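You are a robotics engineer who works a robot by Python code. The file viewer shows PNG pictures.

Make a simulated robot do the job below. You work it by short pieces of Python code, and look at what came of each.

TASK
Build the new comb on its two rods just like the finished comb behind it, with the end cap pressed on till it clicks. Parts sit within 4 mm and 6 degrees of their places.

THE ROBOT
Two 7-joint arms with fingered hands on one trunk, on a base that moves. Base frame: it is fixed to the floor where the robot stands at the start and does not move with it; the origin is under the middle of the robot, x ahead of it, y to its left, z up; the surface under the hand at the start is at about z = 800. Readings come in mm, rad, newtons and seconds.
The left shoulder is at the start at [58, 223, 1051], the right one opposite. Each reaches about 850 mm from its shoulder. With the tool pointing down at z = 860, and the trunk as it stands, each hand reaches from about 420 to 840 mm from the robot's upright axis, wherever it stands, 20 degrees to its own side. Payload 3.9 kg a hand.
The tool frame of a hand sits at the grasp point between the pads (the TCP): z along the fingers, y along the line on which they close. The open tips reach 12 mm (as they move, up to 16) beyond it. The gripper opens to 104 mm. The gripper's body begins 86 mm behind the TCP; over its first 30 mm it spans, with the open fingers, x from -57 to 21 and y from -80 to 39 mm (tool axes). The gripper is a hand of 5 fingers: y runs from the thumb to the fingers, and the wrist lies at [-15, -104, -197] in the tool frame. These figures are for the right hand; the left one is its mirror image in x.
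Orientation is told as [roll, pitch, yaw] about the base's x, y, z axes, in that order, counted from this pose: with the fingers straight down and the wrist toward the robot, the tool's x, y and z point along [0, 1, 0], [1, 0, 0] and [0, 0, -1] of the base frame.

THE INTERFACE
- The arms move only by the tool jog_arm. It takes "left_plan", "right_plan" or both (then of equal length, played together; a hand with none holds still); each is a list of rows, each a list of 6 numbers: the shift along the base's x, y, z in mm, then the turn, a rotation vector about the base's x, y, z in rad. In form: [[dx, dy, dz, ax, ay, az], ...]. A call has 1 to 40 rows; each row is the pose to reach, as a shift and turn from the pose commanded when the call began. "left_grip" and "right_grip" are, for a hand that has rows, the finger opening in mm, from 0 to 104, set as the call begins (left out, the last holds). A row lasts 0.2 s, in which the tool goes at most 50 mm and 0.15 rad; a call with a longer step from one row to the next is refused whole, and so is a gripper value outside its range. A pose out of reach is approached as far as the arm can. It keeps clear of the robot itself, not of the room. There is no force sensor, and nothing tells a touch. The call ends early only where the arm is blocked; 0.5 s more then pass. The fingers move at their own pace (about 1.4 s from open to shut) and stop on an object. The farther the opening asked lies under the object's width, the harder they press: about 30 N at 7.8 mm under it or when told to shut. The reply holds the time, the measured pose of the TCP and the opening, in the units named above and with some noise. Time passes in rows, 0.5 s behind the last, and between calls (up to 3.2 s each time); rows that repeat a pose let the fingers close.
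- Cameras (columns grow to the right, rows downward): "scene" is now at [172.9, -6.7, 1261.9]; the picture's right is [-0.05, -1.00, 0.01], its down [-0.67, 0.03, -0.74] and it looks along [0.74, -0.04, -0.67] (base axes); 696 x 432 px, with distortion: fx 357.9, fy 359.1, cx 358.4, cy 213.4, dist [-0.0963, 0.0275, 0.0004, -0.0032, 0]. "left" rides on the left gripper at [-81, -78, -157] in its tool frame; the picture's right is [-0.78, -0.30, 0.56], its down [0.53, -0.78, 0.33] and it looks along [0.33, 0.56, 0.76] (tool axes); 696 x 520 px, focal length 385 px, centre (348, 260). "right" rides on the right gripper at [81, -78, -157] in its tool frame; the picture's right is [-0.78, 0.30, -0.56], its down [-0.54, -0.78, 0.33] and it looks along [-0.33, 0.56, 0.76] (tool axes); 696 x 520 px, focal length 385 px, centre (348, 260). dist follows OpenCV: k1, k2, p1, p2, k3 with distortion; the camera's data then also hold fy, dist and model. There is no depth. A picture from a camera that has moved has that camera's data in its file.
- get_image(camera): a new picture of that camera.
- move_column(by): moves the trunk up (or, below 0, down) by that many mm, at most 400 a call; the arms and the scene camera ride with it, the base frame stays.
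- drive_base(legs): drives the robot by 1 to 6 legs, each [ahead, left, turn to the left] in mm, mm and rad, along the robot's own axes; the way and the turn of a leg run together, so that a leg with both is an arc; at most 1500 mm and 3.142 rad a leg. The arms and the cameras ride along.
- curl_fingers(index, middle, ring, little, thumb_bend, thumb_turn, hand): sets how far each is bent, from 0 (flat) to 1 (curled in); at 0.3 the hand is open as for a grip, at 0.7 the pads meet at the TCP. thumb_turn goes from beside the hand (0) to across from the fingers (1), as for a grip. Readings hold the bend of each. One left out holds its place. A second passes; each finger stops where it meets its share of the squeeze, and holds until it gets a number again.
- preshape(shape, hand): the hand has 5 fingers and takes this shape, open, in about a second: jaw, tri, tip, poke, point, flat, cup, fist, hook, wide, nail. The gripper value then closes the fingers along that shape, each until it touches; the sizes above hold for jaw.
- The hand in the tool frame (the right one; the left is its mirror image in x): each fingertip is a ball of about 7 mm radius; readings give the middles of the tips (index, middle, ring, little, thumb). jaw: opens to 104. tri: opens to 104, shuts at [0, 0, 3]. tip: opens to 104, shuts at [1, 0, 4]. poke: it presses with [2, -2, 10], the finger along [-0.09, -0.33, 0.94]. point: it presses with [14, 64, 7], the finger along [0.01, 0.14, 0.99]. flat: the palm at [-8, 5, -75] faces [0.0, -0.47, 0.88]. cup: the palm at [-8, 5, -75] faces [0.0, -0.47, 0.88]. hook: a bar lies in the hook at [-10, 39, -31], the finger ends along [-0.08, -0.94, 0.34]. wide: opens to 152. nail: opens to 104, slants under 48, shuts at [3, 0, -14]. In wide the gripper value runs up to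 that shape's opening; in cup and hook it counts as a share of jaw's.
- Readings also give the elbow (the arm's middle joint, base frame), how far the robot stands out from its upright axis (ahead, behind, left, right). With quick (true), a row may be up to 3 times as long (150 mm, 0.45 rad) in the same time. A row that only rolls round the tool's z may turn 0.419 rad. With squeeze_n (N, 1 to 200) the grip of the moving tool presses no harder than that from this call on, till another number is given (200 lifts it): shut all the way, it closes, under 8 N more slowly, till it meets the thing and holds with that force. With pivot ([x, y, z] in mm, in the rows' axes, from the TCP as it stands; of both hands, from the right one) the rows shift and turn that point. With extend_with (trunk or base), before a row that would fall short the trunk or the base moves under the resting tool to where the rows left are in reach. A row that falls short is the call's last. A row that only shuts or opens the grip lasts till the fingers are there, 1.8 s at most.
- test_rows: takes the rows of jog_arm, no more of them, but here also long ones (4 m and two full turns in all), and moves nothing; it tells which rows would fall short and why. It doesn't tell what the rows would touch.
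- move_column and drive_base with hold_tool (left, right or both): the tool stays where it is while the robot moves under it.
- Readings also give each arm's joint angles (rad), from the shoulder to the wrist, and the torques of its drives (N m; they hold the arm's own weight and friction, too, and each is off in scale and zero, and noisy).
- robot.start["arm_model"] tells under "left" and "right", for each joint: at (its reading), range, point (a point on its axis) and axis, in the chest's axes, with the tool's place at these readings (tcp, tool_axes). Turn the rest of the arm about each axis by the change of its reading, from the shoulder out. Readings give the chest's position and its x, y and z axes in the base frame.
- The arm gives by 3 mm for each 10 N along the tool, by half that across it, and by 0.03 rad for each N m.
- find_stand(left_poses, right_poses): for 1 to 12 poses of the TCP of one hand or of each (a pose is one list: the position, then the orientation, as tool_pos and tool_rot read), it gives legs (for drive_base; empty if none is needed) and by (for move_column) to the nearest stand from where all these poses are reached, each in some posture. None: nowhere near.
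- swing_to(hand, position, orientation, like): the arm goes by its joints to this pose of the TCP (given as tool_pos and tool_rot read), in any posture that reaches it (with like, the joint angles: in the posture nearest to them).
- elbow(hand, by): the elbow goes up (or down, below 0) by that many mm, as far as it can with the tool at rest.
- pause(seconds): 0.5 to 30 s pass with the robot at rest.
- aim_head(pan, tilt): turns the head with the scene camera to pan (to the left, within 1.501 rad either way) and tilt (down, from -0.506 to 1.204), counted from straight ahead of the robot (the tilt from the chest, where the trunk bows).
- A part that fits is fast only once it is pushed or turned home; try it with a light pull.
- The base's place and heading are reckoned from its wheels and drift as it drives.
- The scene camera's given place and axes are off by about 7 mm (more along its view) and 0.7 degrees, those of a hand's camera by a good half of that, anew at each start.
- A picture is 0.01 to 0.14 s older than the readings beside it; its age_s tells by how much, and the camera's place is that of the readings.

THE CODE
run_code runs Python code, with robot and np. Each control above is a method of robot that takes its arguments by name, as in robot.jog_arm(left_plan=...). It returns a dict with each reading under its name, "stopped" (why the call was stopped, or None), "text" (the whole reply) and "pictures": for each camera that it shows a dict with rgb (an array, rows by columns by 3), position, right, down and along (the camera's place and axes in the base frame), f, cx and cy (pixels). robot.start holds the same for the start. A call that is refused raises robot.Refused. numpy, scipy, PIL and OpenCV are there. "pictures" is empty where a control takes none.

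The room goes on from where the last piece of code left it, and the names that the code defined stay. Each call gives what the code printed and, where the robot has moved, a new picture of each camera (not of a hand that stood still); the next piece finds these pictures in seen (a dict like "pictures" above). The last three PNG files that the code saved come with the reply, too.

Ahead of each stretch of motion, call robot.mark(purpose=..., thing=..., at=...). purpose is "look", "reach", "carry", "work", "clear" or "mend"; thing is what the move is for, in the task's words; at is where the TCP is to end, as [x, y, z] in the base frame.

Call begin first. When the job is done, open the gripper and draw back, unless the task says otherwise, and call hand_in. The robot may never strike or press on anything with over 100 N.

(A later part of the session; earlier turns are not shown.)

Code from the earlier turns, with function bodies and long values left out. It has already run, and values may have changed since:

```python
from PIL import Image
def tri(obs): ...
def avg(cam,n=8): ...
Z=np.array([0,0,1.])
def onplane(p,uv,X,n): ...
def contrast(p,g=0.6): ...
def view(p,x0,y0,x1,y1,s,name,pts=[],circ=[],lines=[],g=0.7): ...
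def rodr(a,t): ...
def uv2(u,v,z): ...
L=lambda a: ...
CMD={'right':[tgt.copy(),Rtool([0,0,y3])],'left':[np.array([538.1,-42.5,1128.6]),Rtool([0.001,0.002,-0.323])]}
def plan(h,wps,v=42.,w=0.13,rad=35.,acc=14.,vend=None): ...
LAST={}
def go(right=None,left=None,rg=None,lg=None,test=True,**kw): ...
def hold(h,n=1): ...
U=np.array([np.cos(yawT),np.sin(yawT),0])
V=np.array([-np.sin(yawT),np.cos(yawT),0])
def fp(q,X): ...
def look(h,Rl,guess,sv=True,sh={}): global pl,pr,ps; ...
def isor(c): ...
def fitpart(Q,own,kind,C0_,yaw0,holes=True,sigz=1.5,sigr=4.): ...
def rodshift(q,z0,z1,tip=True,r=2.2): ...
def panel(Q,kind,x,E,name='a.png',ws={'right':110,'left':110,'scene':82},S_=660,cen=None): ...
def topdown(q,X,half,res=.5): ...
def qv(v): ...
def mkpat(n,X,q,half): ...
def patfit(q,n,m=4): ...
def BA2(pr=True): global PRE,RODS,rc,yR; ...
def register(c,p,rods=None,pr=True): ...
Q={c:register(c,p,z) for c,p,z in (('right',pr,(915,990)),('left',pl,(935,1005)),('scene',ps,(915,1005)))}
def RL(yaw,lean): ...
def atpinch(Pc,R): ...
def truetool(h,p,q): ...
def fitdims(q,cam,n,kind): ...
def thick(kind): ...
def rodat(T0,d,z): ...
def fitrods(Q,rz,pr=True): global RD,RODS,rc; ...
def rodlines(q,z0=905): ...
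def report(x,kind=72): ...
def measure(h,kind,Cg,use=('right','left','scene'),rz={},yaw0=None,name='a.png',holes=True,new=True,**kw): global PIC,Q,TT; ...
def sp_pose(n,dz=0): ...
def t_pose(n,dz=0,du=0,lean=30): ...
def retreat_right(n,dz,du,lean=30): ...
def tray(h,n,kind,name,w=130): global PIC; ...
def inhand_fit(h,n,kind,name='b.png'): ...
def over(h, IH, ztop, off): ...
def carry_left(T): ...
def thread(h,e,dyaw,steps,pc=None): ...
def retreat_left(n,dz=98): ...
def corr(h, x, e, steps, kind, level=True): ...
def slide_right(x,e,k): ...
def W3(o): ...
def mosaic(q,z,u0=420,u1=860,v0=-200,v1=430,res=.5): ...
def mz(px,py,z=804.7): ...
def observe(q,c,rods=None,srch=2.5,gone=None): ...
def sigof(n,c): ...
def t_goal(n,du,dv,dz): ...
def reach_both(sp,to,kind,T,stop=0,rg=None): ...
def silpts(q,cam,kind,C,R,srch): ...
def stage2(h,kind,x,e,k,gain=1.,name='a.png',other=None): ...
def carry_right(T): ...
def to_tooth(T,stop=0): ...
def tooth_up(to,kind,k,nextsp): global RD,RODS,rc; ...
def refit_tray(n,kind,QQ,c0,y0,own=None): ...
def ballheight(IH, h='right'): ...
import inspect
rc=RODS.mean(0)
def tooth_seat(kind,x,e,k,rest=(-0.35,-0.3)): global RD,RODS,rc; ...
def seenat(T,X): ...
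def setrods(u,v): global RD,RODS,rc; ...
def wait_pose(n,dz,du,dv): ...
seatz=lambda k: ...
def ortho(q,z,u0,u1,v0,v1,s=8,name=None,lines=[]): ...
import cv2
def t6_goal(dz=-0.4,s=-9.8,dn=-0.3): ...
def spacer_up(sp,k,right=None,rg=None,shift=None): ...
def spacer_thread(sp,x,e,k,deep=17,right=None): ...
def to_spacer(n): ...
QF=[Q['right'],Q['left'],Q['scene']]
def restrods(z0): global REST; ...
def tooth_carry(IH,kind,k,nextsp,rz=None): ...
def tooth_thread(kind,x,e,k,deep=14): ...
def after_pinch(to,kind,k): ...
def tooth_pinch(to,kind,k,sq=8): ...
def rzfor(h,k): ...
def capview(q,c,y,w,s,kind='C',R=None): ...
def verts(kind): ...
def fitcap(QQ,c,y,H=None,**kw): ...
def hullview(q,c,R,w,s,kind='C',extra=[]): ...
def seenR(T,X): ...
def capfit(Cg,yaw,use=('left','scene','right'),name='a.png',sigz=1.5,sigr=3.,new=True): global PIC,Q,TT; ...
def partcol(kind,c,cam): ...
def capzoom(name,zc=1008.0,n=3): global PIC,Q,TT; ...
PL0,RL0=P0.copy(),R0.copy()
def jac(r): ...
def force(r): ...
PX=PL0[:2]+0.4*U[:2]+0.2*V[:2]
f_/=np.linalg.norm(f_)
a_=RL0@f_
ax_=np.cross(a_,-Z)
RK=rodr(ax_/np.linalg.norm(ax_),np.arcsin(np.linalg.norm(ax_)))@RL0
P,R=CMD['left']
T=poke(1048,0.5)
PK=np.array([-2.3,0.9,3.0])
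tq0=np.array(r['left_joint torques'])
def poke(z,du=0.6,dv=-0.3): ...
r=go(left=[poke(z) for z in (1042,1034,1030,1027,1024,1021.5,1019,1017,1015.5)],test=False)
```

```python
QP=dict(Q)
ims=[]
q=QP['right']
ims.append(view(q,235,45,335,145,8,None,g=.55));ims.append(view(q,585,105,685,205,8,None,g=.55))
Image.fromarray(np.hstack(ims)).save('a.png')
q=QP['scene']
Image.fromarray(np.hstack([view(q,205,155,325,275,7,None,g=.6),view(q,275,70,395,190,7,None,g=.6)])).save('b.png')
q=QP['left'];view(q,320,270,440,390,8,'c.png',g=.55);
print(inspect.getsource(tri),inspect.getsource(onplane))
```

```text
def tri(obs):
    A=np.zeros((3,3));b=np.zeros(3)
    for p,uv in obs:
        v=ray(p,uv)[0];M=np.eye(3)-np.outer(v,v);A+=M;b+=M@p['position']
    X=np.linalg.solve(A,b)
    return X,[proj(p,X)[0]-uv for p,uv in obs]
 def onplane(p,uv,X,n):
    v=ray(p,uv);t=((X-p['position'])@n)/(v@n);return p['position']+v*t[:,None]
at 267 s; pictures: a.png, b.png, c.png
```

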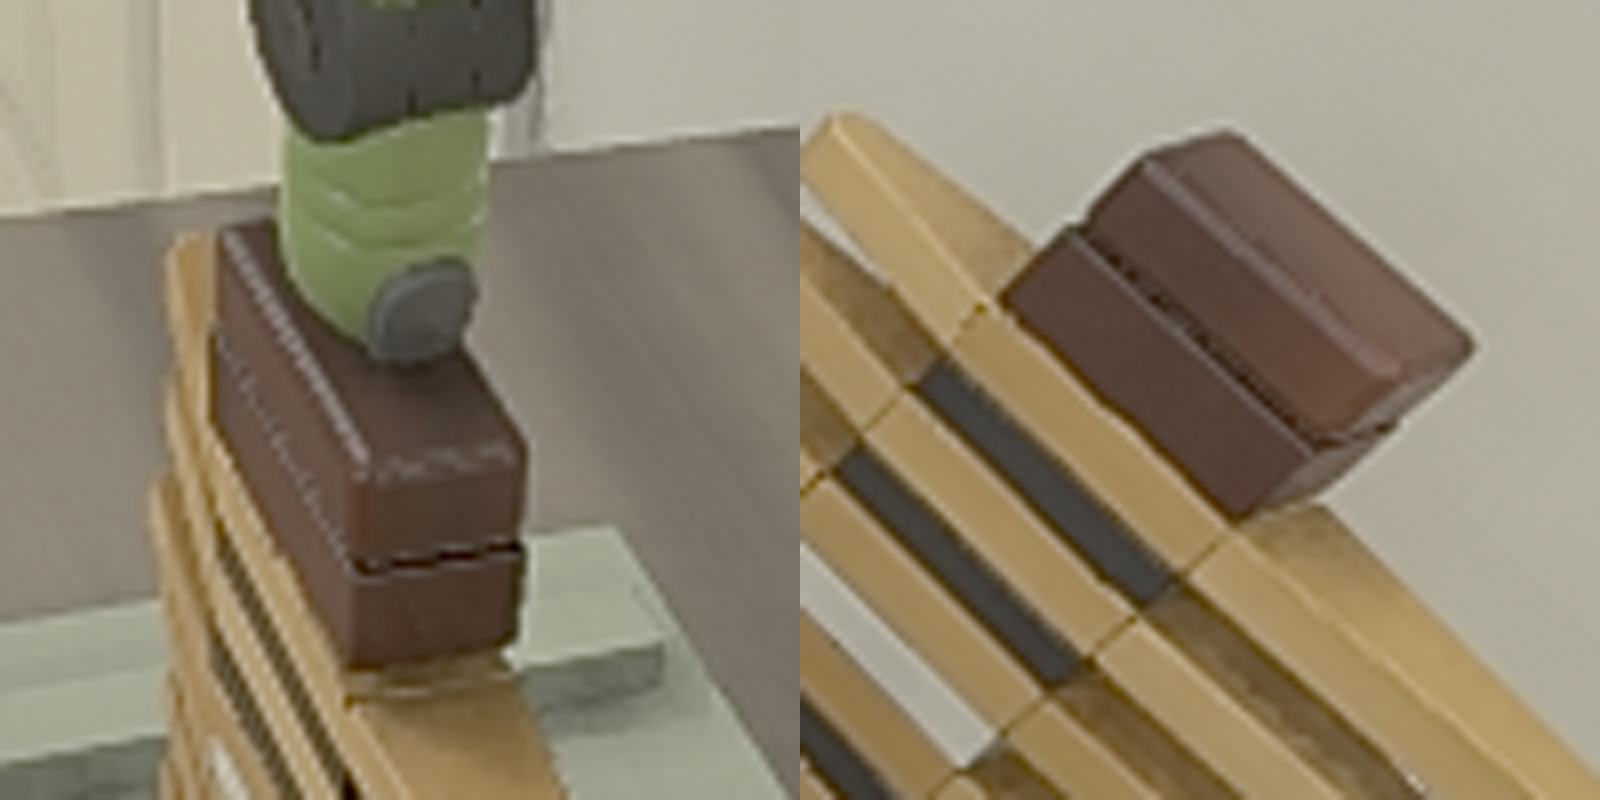

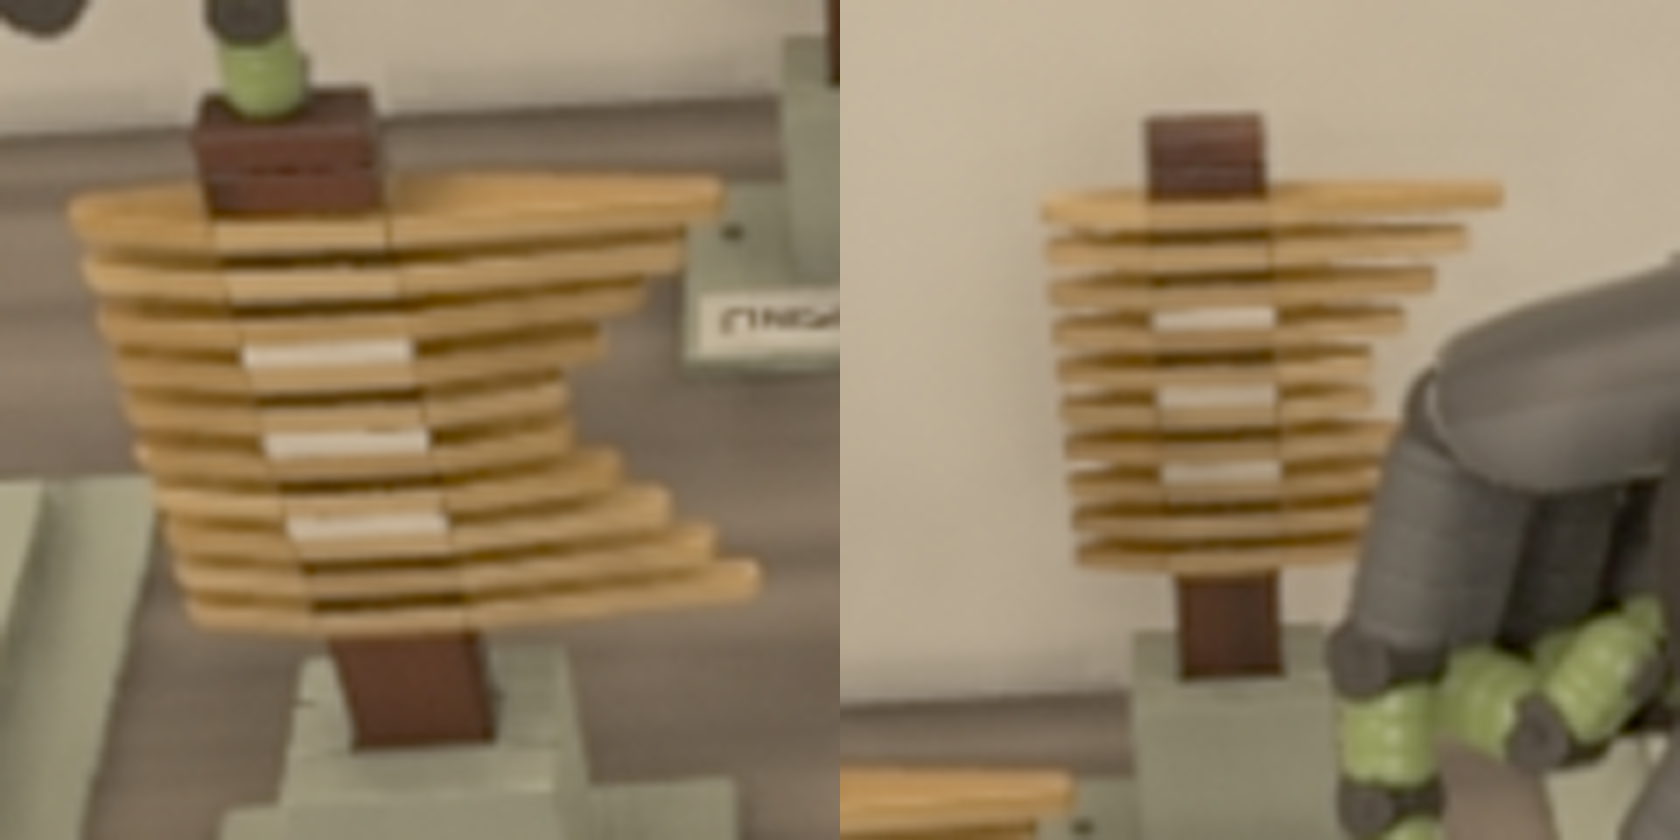

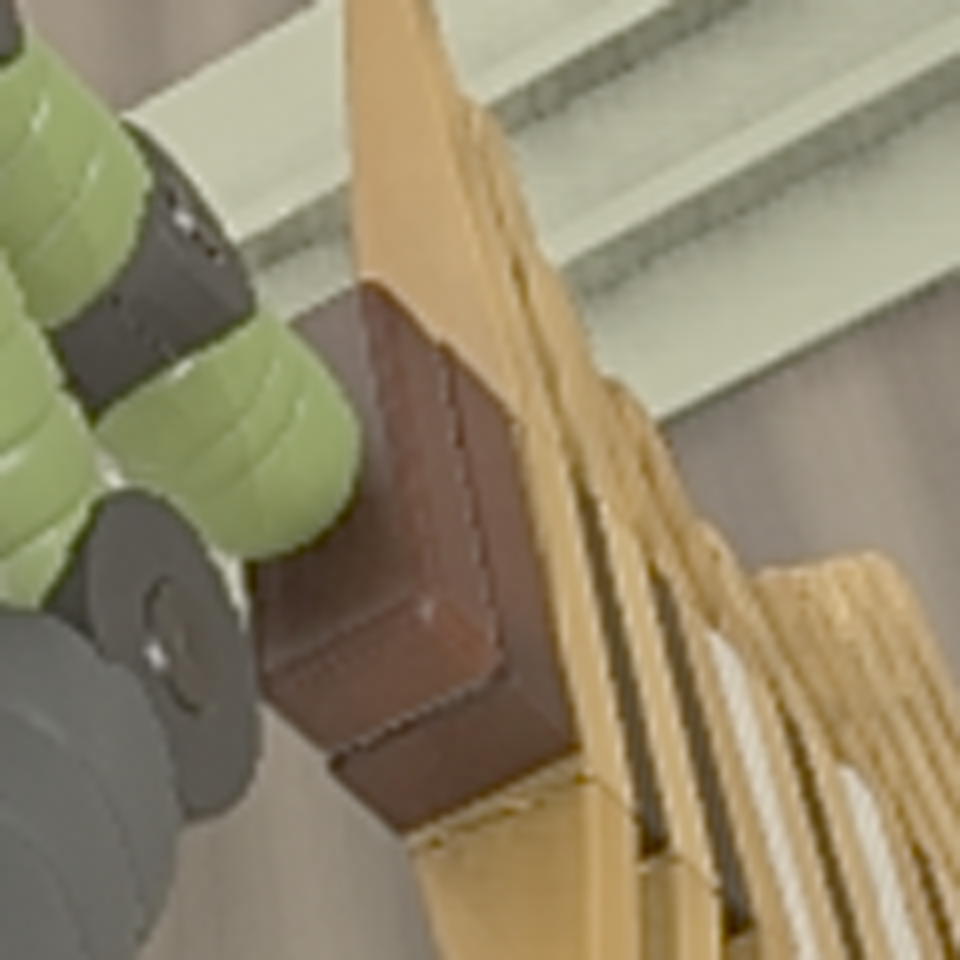

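```python
def front(q,u,v,z0=895,z1=1035,hw=22,s=7,tilt=(0,0)):
    zz,vv=np.meshgrid(np.arange(z1,z0,-1/s),np.arange(hw,-hw,-1/s),indexing='ij');t=(zz.reshape(-1,1)-905)/110
    X=(u+tilt[0]*t)*U+(v+tilt[1]*t+vv.reshape(-1,1))*V+zz.reshape(-1,1)*Z;uv=fp(q,X).reshape(zz.shape+(2,)).astype(np.float32)
    im=cv2.remap(np.ascontiguousarray(contrast(q,.6)),uv[...,0],uv[...,1],cv2.INTER_CUBIC)
    for z in [904.8]+[910.8+11*k for k in range(10)]+[1018.8,1027.8]:
        y=int(round((z1-z)*s));cv2.line(im,(0,y),(45,y),(0,255,255),1);cv2.line(im,(im.shape[1]-45,y),(im.shape[1],y),(0,255,255),1)
    return im
ims=[front(QF[0],769.7,70),front(QF[1],769.7,70),front(QP['scene'],769.7,70),front(QP['scene'],540.7,175.3,tilt=(0.7,-0.5)),front(QP['right'],540.7,175.3,tilt=(0.7,-0.5)),front(QP['left'],540.7,175.3,tilt=(0.7,-0.5))]
Image.fromarray(np.hstack(ims)).save('a.png')
```

```text
at 267 s; pictures: a.png
```

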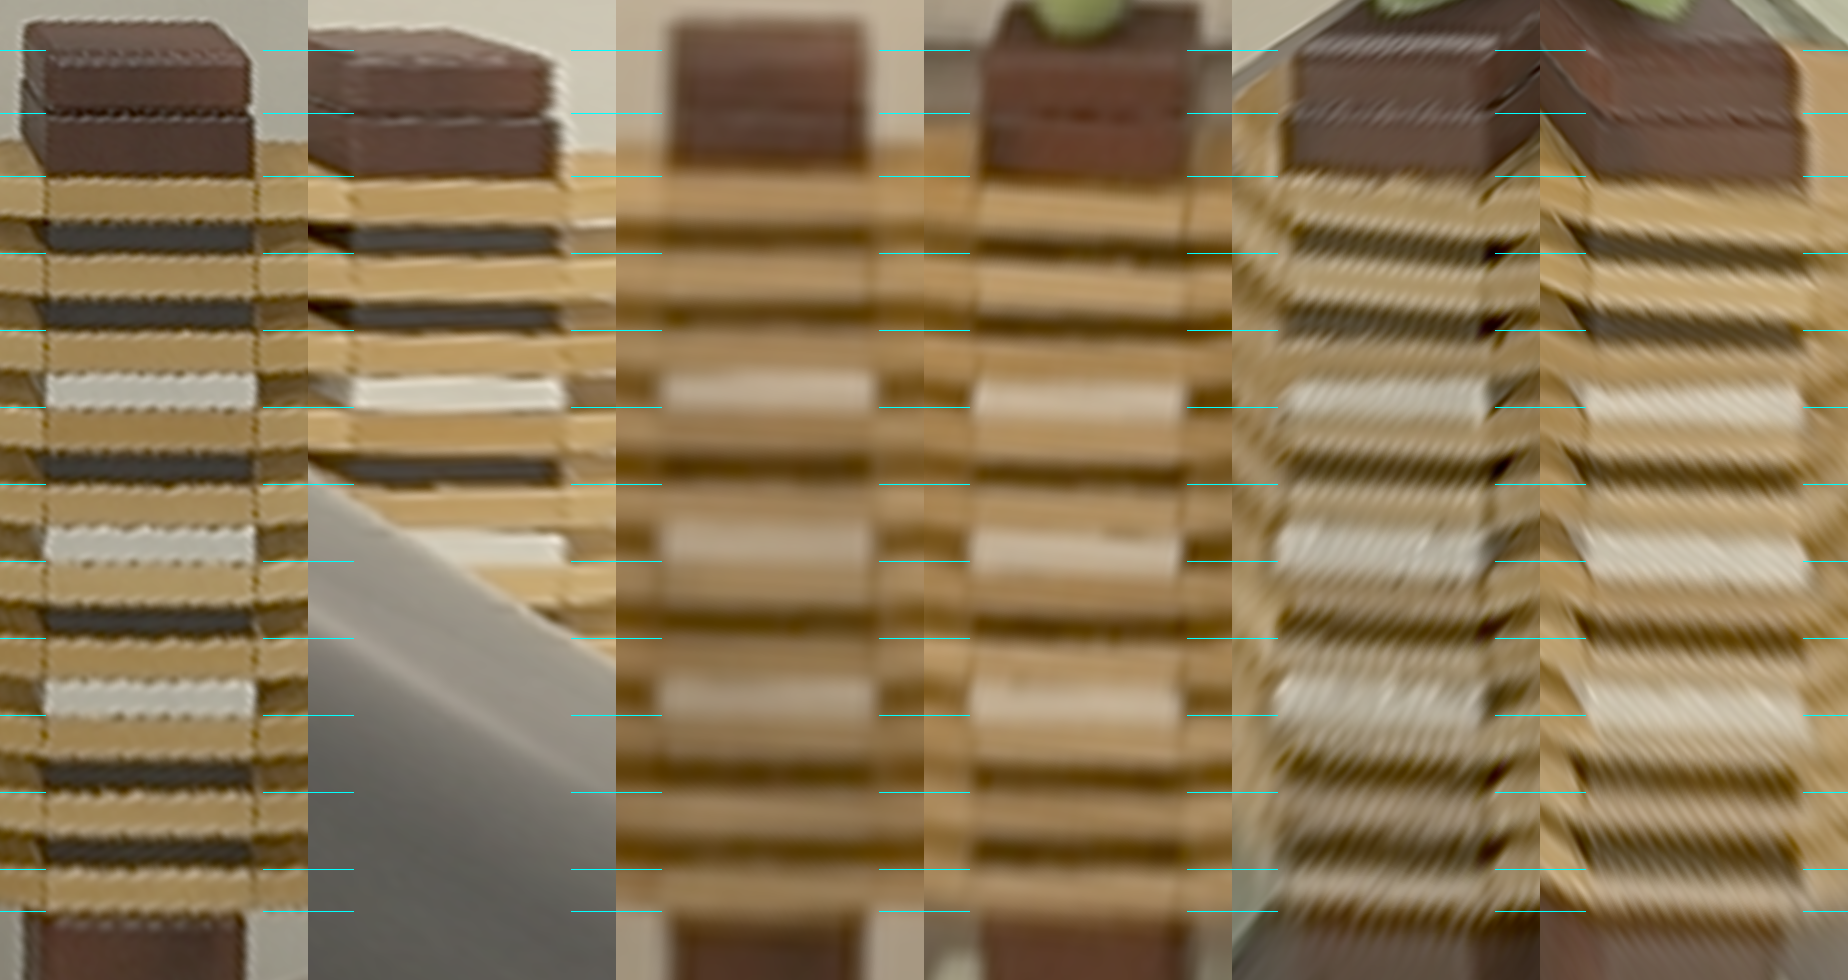

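```python
r=go(left=[poke(z) for z in (1014,1013)],test=False);force(r);capzoom('a.png',zc=1009.8,n=2)
robot.mark(purpose="reach",thing="end cap, to try it with a light pull",at=L(np.r_[PL0[:2],1027.3]))
r=go(left=[poke(z) for z in (1018,1026,1034)]+[(np.r_[PL0[:2],1052],rodr(ax_/np.linalg.norm(ax_),np.radians(d))@RL0) for d in (13,)]+[(np.r_[PL0[:2],z],rodr(ax_/np.linalg.norm(ax_),np.radians(d))@RL0) for z,d in ((1055,6),(1055,0))])
r=robot.preshape(shape='tip',hand='left');LAST['r']=r;print(r['left_fingertips'],r['left_finger_gap'],r['stopped'])
capzoom('b.png',zc=1009.8);QU=dict(Q)
```

```text
left rows 2 cmd [ 579.02   16.59 1023.32] err [-0.02 -0.19 11.28] rot err [-1.27 -0.13  0.  ] gap 0.0 tips [[-1.1, 2.0, 2.8], [8.0, -4.9, -47.1], [-6.7, -3.1, -41.1]]
force by hand uvz [ -0.1  -2.  -21.7] z only -21.6
 tool true z 1034.1 true-cmd [-0.82 -0.32 10.77]
left rows 6 cmd [ 574.29   15.9  1055.  ] err [-0.99 -1.4  -2.3 ] rot err [-0.34 -0.09  0.06] gap 0.0 tips [[-1.9, -0.3, 2.2], [8.0, -4.9, -47.1], [-6.7, -3.1, -41.1]]
[[-0.1, 57.4, 3.3], [8.0, -4.9, -47.1], [25.0, -6.8, -55.2], [36.8, -7.5, -60.7], [-1.3, -56.6, 1.6]] 93.0 None
 tool true z 1053.1 true-cmd [-0.78 -1.08 -1.86]
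at 274 s; pictures: scene, left, a.png, b.png
```

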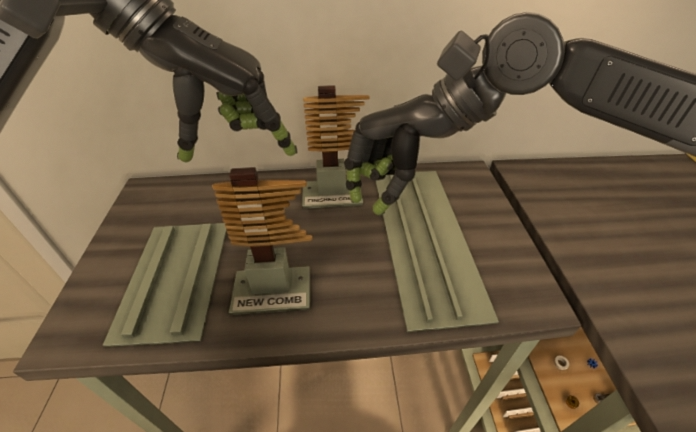

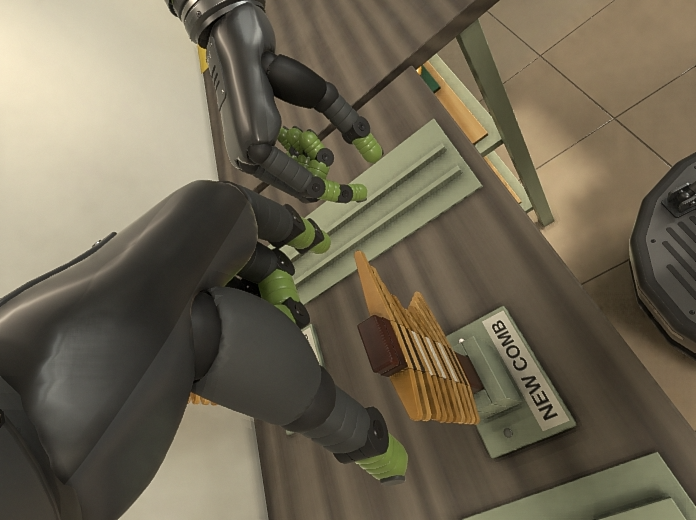

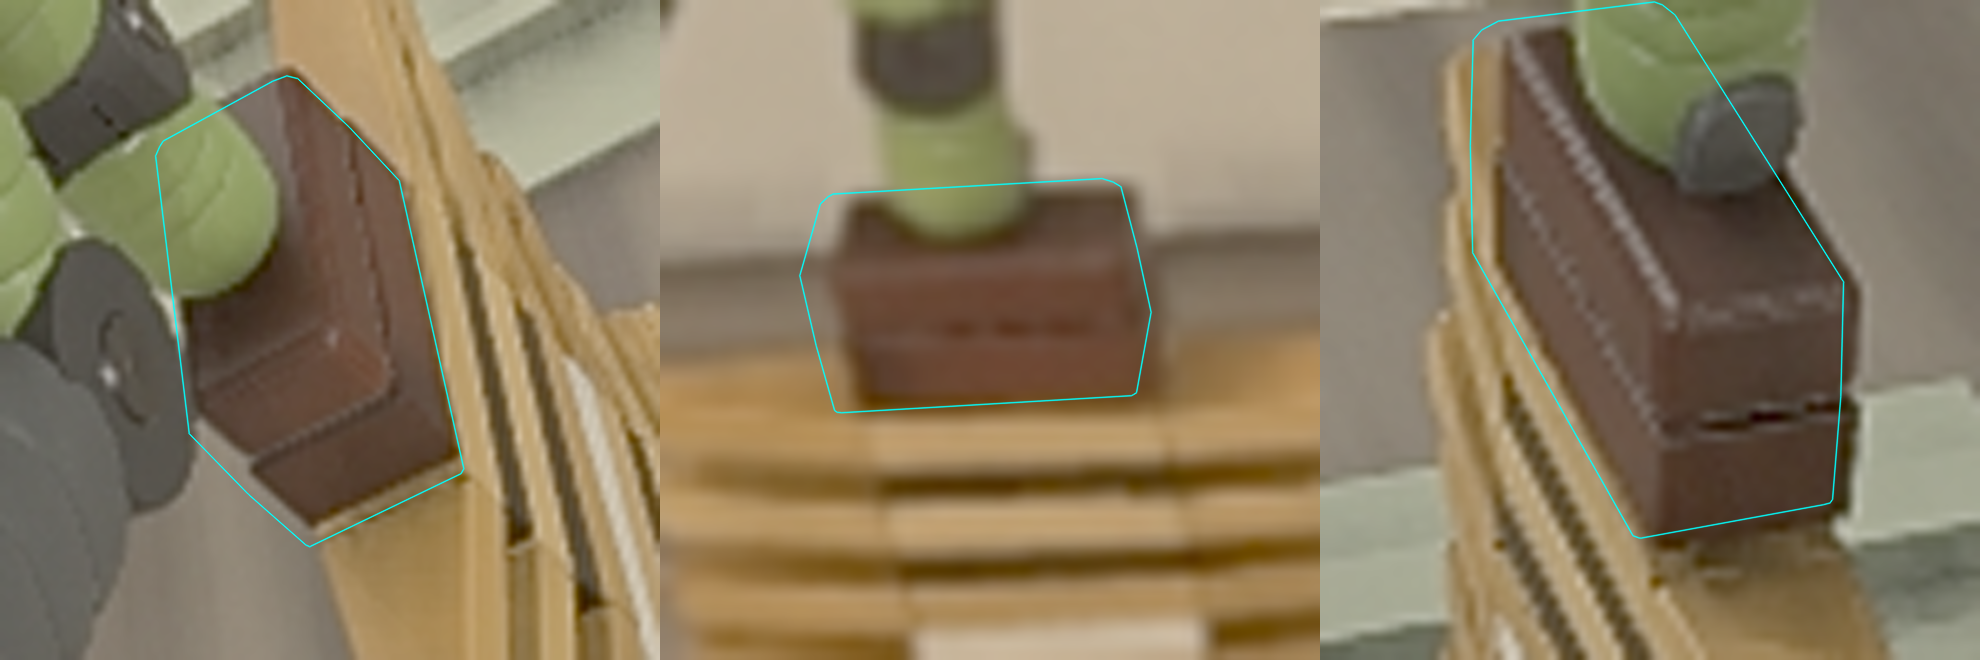

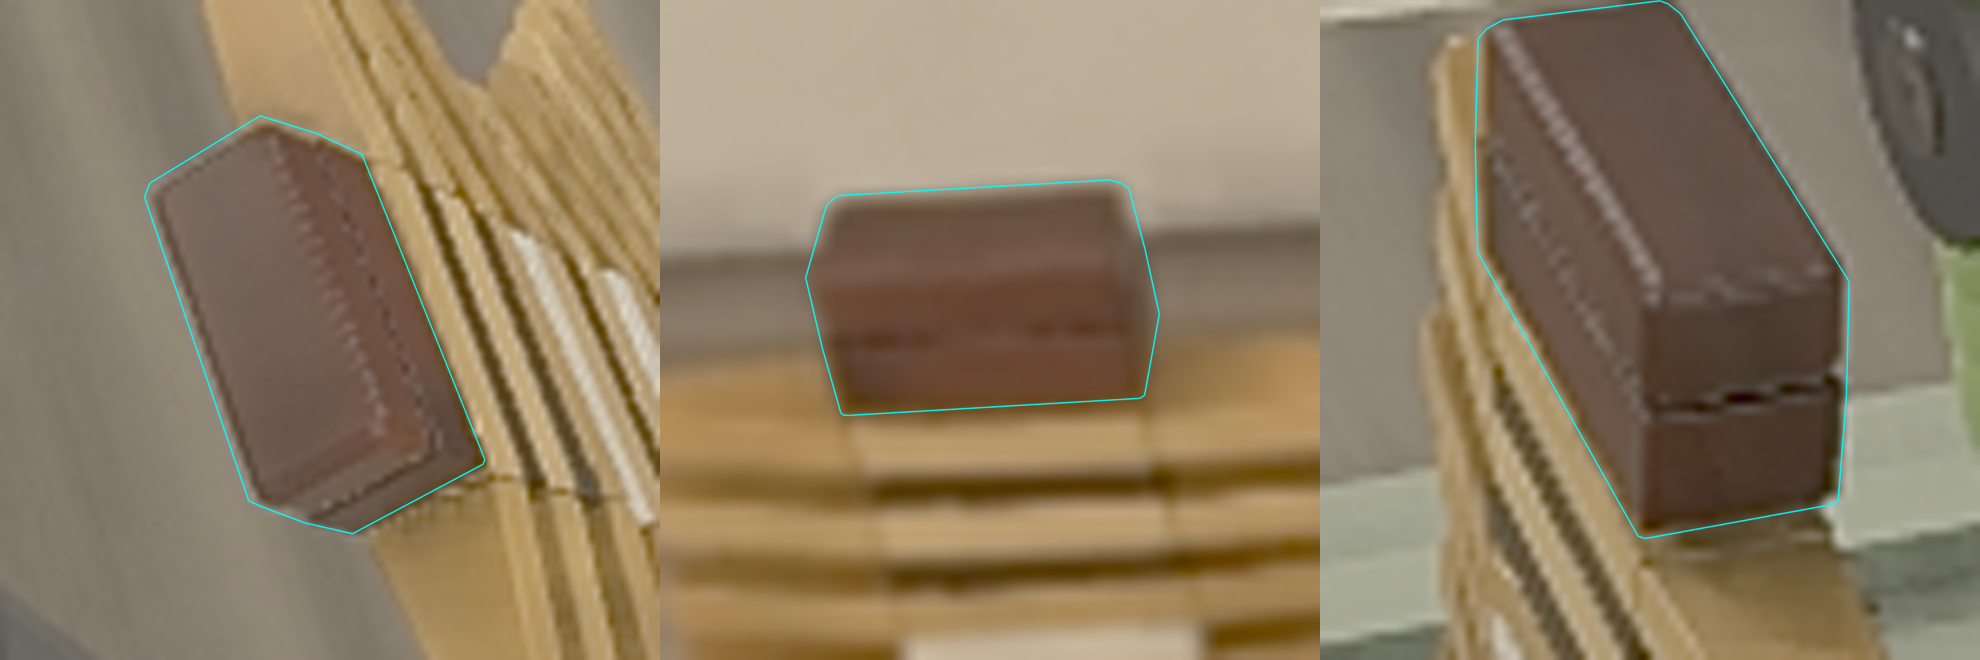

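```python
PX=PL0[:2]+0.5*U[:2]+0.3*V[:2]
r=go(left=[(np.r_[PX,z],RL0) for z in (1051,1044,1037,1031,1027.7)],lg=38,test=False)
r=go(left=hold('left'),lg=0,squeeze_n=5,test=False)
capzoom('a.png',zc=1009.8);QA=dict(Q);tq0=np.array(r['left_joint torques'])
robot.mark(purpose="work",thing="light pull on the end cap",at=L(np.r_[PX,1031.7]))
r=go(left=[(np.r_[PX,z],RL0) for z in (1029,1030.4,1031.7)],test=False);force(r)
capzoom('b.png',zc=1009.8);QB=dict(Q)
Image.fromarray(np.hstack([front(QQ[c],540.5,176,s=6) for c in ('scene','right') for QQ in (QA,QB)])).save('c.png')
```

```text
left rows 5 cmd [ 574.86   16.05 1027.7 ] err [-1.66 -2.05 -0.7 ] rot err [-0.34 -0.09  0.06] gap 39.9 tips [[0.6, 25.8, 4.0], [8.6, -3.9, -47.3], [-0.3, -26.8, 3.6]]
left rows 1 cmd [ 574.86   16.05 1027.7 ] err [-1.76 -2.15 -0.6 ] rot err [-0.34 -0.09  0.06] gap 26.6 tips [[-0.1, 20.5, 4.0], [8.4, -4.2, -53.0], [-0.4, -20.4, 2.6]]
 tool true z 1026.1 true-cmd [-0.63 -1.54 -1.58]
left rows 3 cmd [ 574.86   16.05 1031.7 ] err [-0.56 -1.15 -1.7 ] rot err [-0.34 -0.09  0.06] gap 25.1 tips [[-0.1, 20.5, 4.0], [8.4, -3.1, -58.1], [-0.4, -20.4, 2.6]]
force by hand uvz [ 0.5 -1.8  2. ] z only 2.1
 tool true z 1028.8 true-cmd [ 0.17 -0.84 -2.92]
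at 280 s; pictures: scene, left, a.png, b.png, c.png
```

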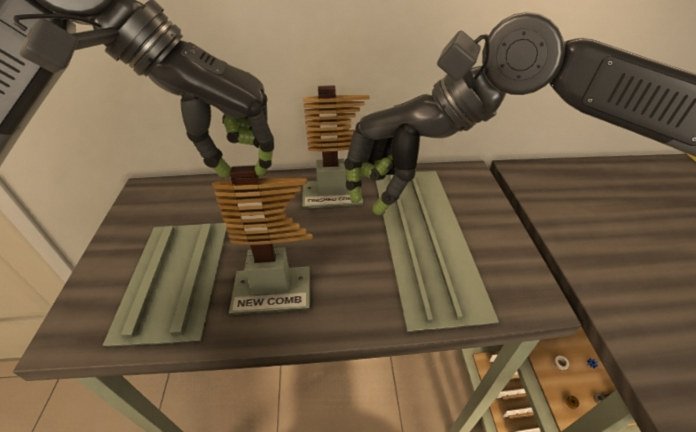

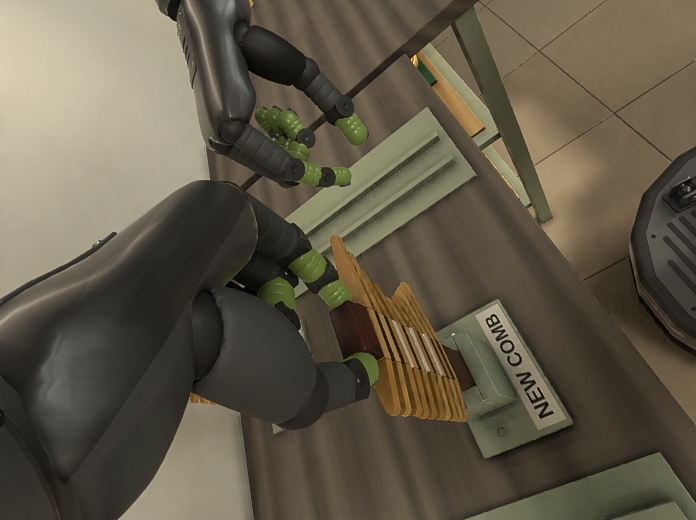

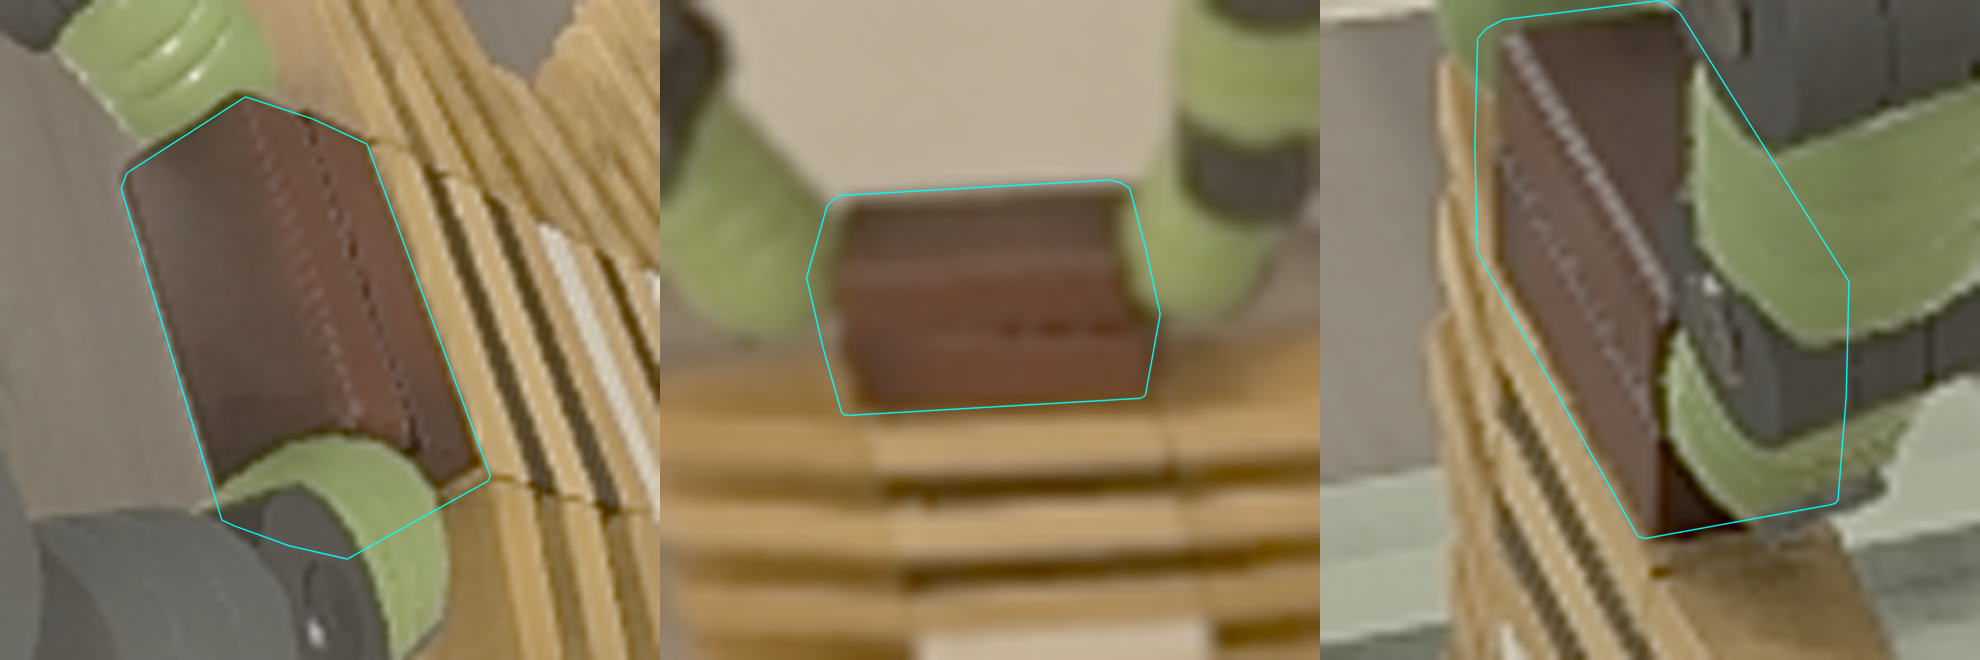

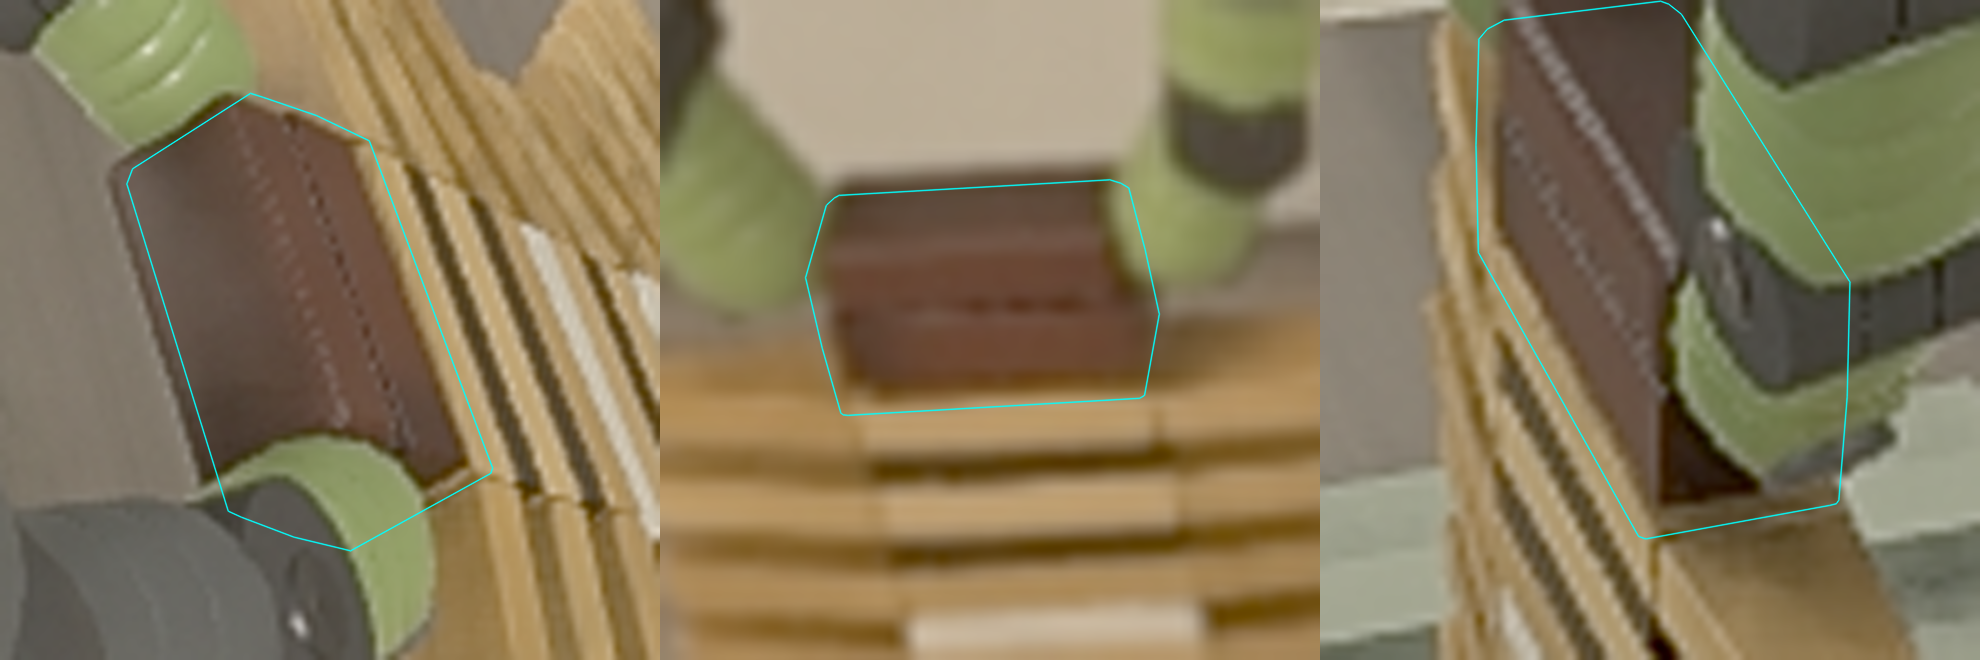

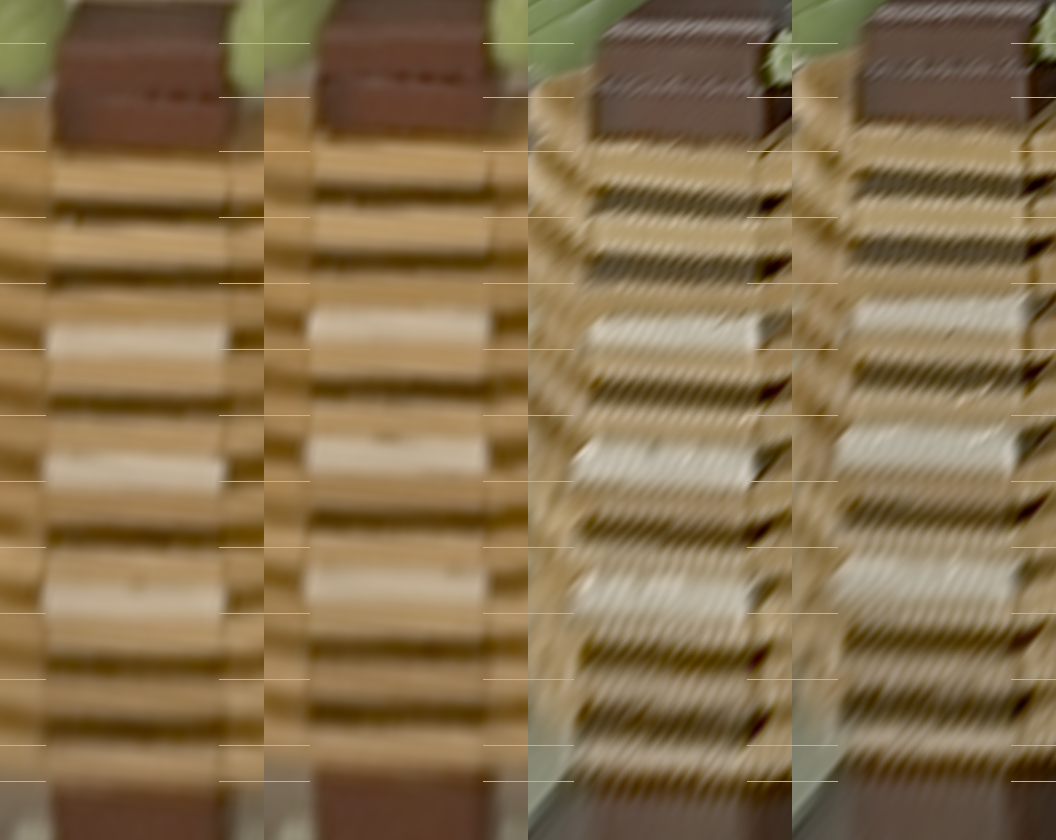

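```python
QD={c:register(c,avg(c,4),pr=False) for c in ('scene','right','left')}
def shift(qa,qb,X,w=5,h=5):
    a=cv2.cvtColor(qa['rgb'].astype(np.float32),cv2.COLOR_RGB2GRAY);b=cv2.cvtColor(qb['rgb'].astype(np.float32),cv2.COLOR_RGB2GRAY)
    ua=fp(qa,X)[0];ub=fp(qb,X)[0];g=np.stack(np.meshgrid(np.arange(-w,w+.1,.5),np.arange(-h,h+.1,.5)),-1).astype(np.float32)
    S=lambda im,c:cv2.remap(im,(g[...,0]+c[0]).astype(np.float32),(g[...,1]+c[1]).astype(np.float32),cv2.INTER_CUBIC)
    A=S(a,ua);A=(A-A.mean())/A.std();best=(-2,)
    for dx in np.arange(-3,3.01,.1):
        for dy in np.arange(-6,3,.1):
            B=S(b,ub+[dx,dy]);c=(A*(B-B.mean())).mean()/B.std()
            if c>best[0]:best=(round(float(c),2),round(dx,1),round(dy,1))
    return best
Xg=uv2(541,161.5,1019.5);Xt=uv2(541,161,1002.5);Xw=uv2(541,161,978);Xh=uv2(541,161,906)
for nm,QQ in (('pinched',QA),('pulled',QB),('now',QD),('pressed',QP)):
    print(nm,[(n,shift(QU['right'],QQ['right'],X,w,h)) for n,X,w,h in (('groove',uv2(541,168,1019.),4,7),('tooth',Xt,5,5),('white',Xw,5,6),('handle',Xh,5,6))])
Image.fromarray(np.hstack([view(QQ['right'],255,95,305,155,9,None,g=.55) for QQ in (QU,QA,QB,QD)])).save('a.png')
```

```text
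pinched [('groove', (0.85, np.float64(1.0), np.float64(1.1))), ('tooth', (0.98, np.float64(0.9), np.float64(0.8))), ('white', (0.96, np.float64(0.9), np.float64(1.1))), ('handle', (0.97, np.float64(1.0), np.float64(1.7)))]
pulled [('groove', (0.84, np.float64(1.1), np.float64(-3.8))), ('tooth', (0.96, np.float64(2.0), np.float64(-1.6))), ('white', (0.96, np.float64(1.0), np.float64(-2.3))), ('handle', (0.97, np.float64(0.8), np.float64(-1.1)))]
now [('groove', (0.84, np.float64(1.0), np.float64(-3.9))), ('tooth', (0.96, np.float64(2.0), np.float64(-1.6))), ('white', (0.96, np.float64(1.0), np.float64(-2.3))), ('handle', (0.97, np.float64(0.8), np.float64(-1.1)))]
pressed [('groove', (0.88, np.float64(2.0), np.float64(2.5))), ('tooth', (0.98, np.float64(1.3), np.float64(1.6))), ('white', (0.95, np.float64(1.3), np.float64(1.8))), ('handle', (0.97, np.float64(0.7), np.float64(1.1)))]
at 280 s; pictures: a.png
```

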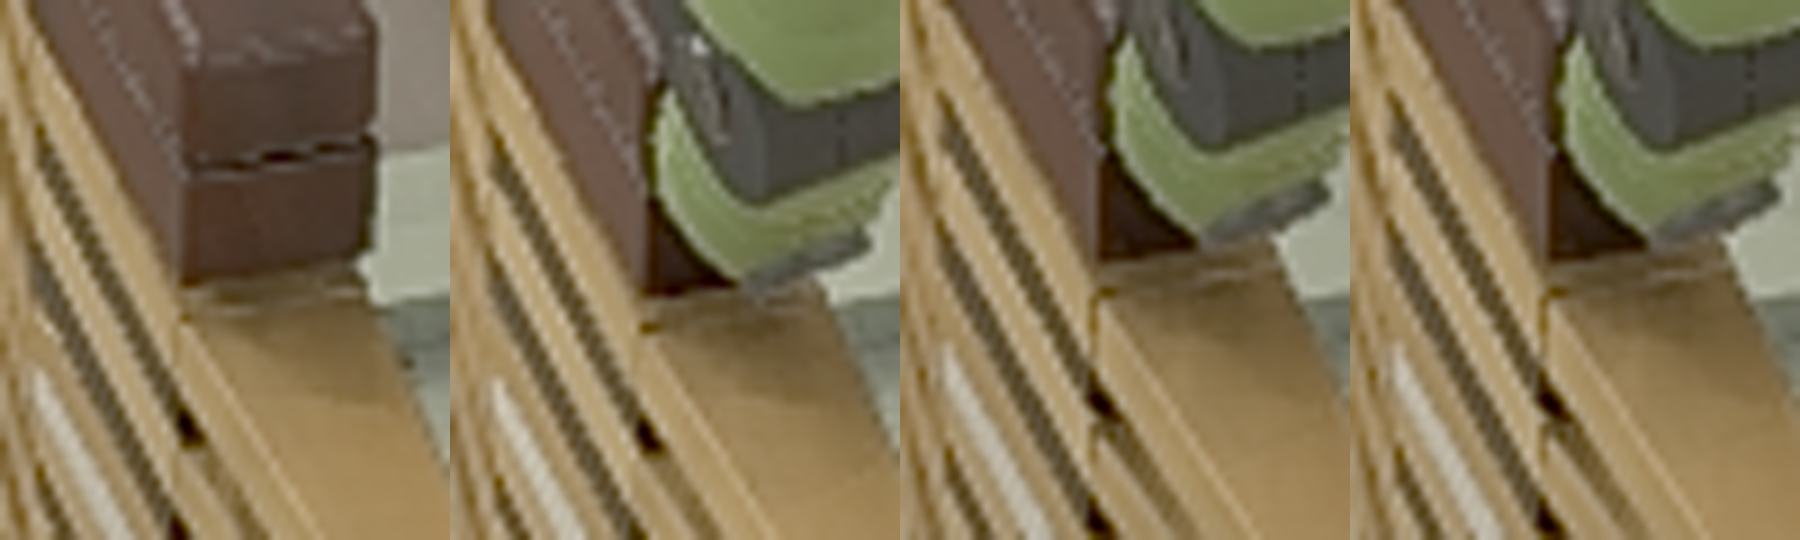

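```python
robot.mark(purpose="work",thing="set the comb back down in its stand",at=L(np.r_[PX,1027.2]))
r=go(left=[(np.r_[PX,z],RL0) for z in (1030,1028.3,1027.2)],test=False)
TLe=(uv2(500,330,1050),RL0);P,R=CMD['right'];TRe=(P-35*U-45*V+[0,0,15],R)
robot.mark(purpose="clear",thing="end cap and comb",at=L(TLe[0]))
P,_=CMD['left']
pl_=[(P,RL0),(P+[0,0,2],RL0)]+plan('left',[(P+[0,0,45],RL0),TLe],rad=22)[0:]
pr_=plan('right',[TRe],v=12,acc=4)
r=go(left=pl_,right=pr_,lg=50)
QE={c:register(c,avg(c,4)) for c in ('scene','right','left')}
Image.fromarray(np.hstack([view(QE['scene'],205,155,325,275,7,None,g=.6),view(QE['scene'],275,70,395,190,7,None,g=.6)])).save('a.png')
Image.fromarray(np.hstack([front(QF[0],769.7,70),front(QE['scene'],769.7,70),front(QE['scene'],540.5,176),front(QE['right'],540.5,176),front(QE['left'],540.5,176)])).save('b.png')
```

```text
left rows 3 cmd [ 574.86   16.05 1027.2 ] err [-1.06  0.35 -0.3 ] rot err [-0.48 -0.17  0.06] gap 25.1 tips [[-0.1, 20.5, 4.0], [8.4, -3.1, -58.1], [-0.4, -20.4, 2.6]]
right rows 10 cmd [ 461.3  -150.52 1007.  ] err [0.6  0.52 1.2 ] rot err [0.05 0.35 0.04] gap 19.9 tips [[0.4, 16.6, 3.5], [-8.7, -4.4, -46.5], [0.0, -18.4, 2.9]]
left rows 10 cmd [ 572.52  176.4  1050.  ] err [-1.12 -1.   -2.7 ] rot err [-0.45 -0.06  0.06] gap 49.6 tips [[-0.1, 32.0, 3.5], [7.9, -2.5, -47.3], [0.0, -32.8, 2.5]]
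 reg scene 14 0 med 0.18 d [-0.01 -0.03 -0.09] [-0.    0.   -0.02] rods []
 reg right 8 0 med 0.17 d [-0.73 -0.72  0.29] [0.08 0.02 0.03] rods []
 reg left 8 0 med 0.25 d [-0.12 -0.07 -0.7 ] [-0.07 -0.01 -0.03] rods []
at 284 s; pictures: scene, right, left, a.png, b.png
```

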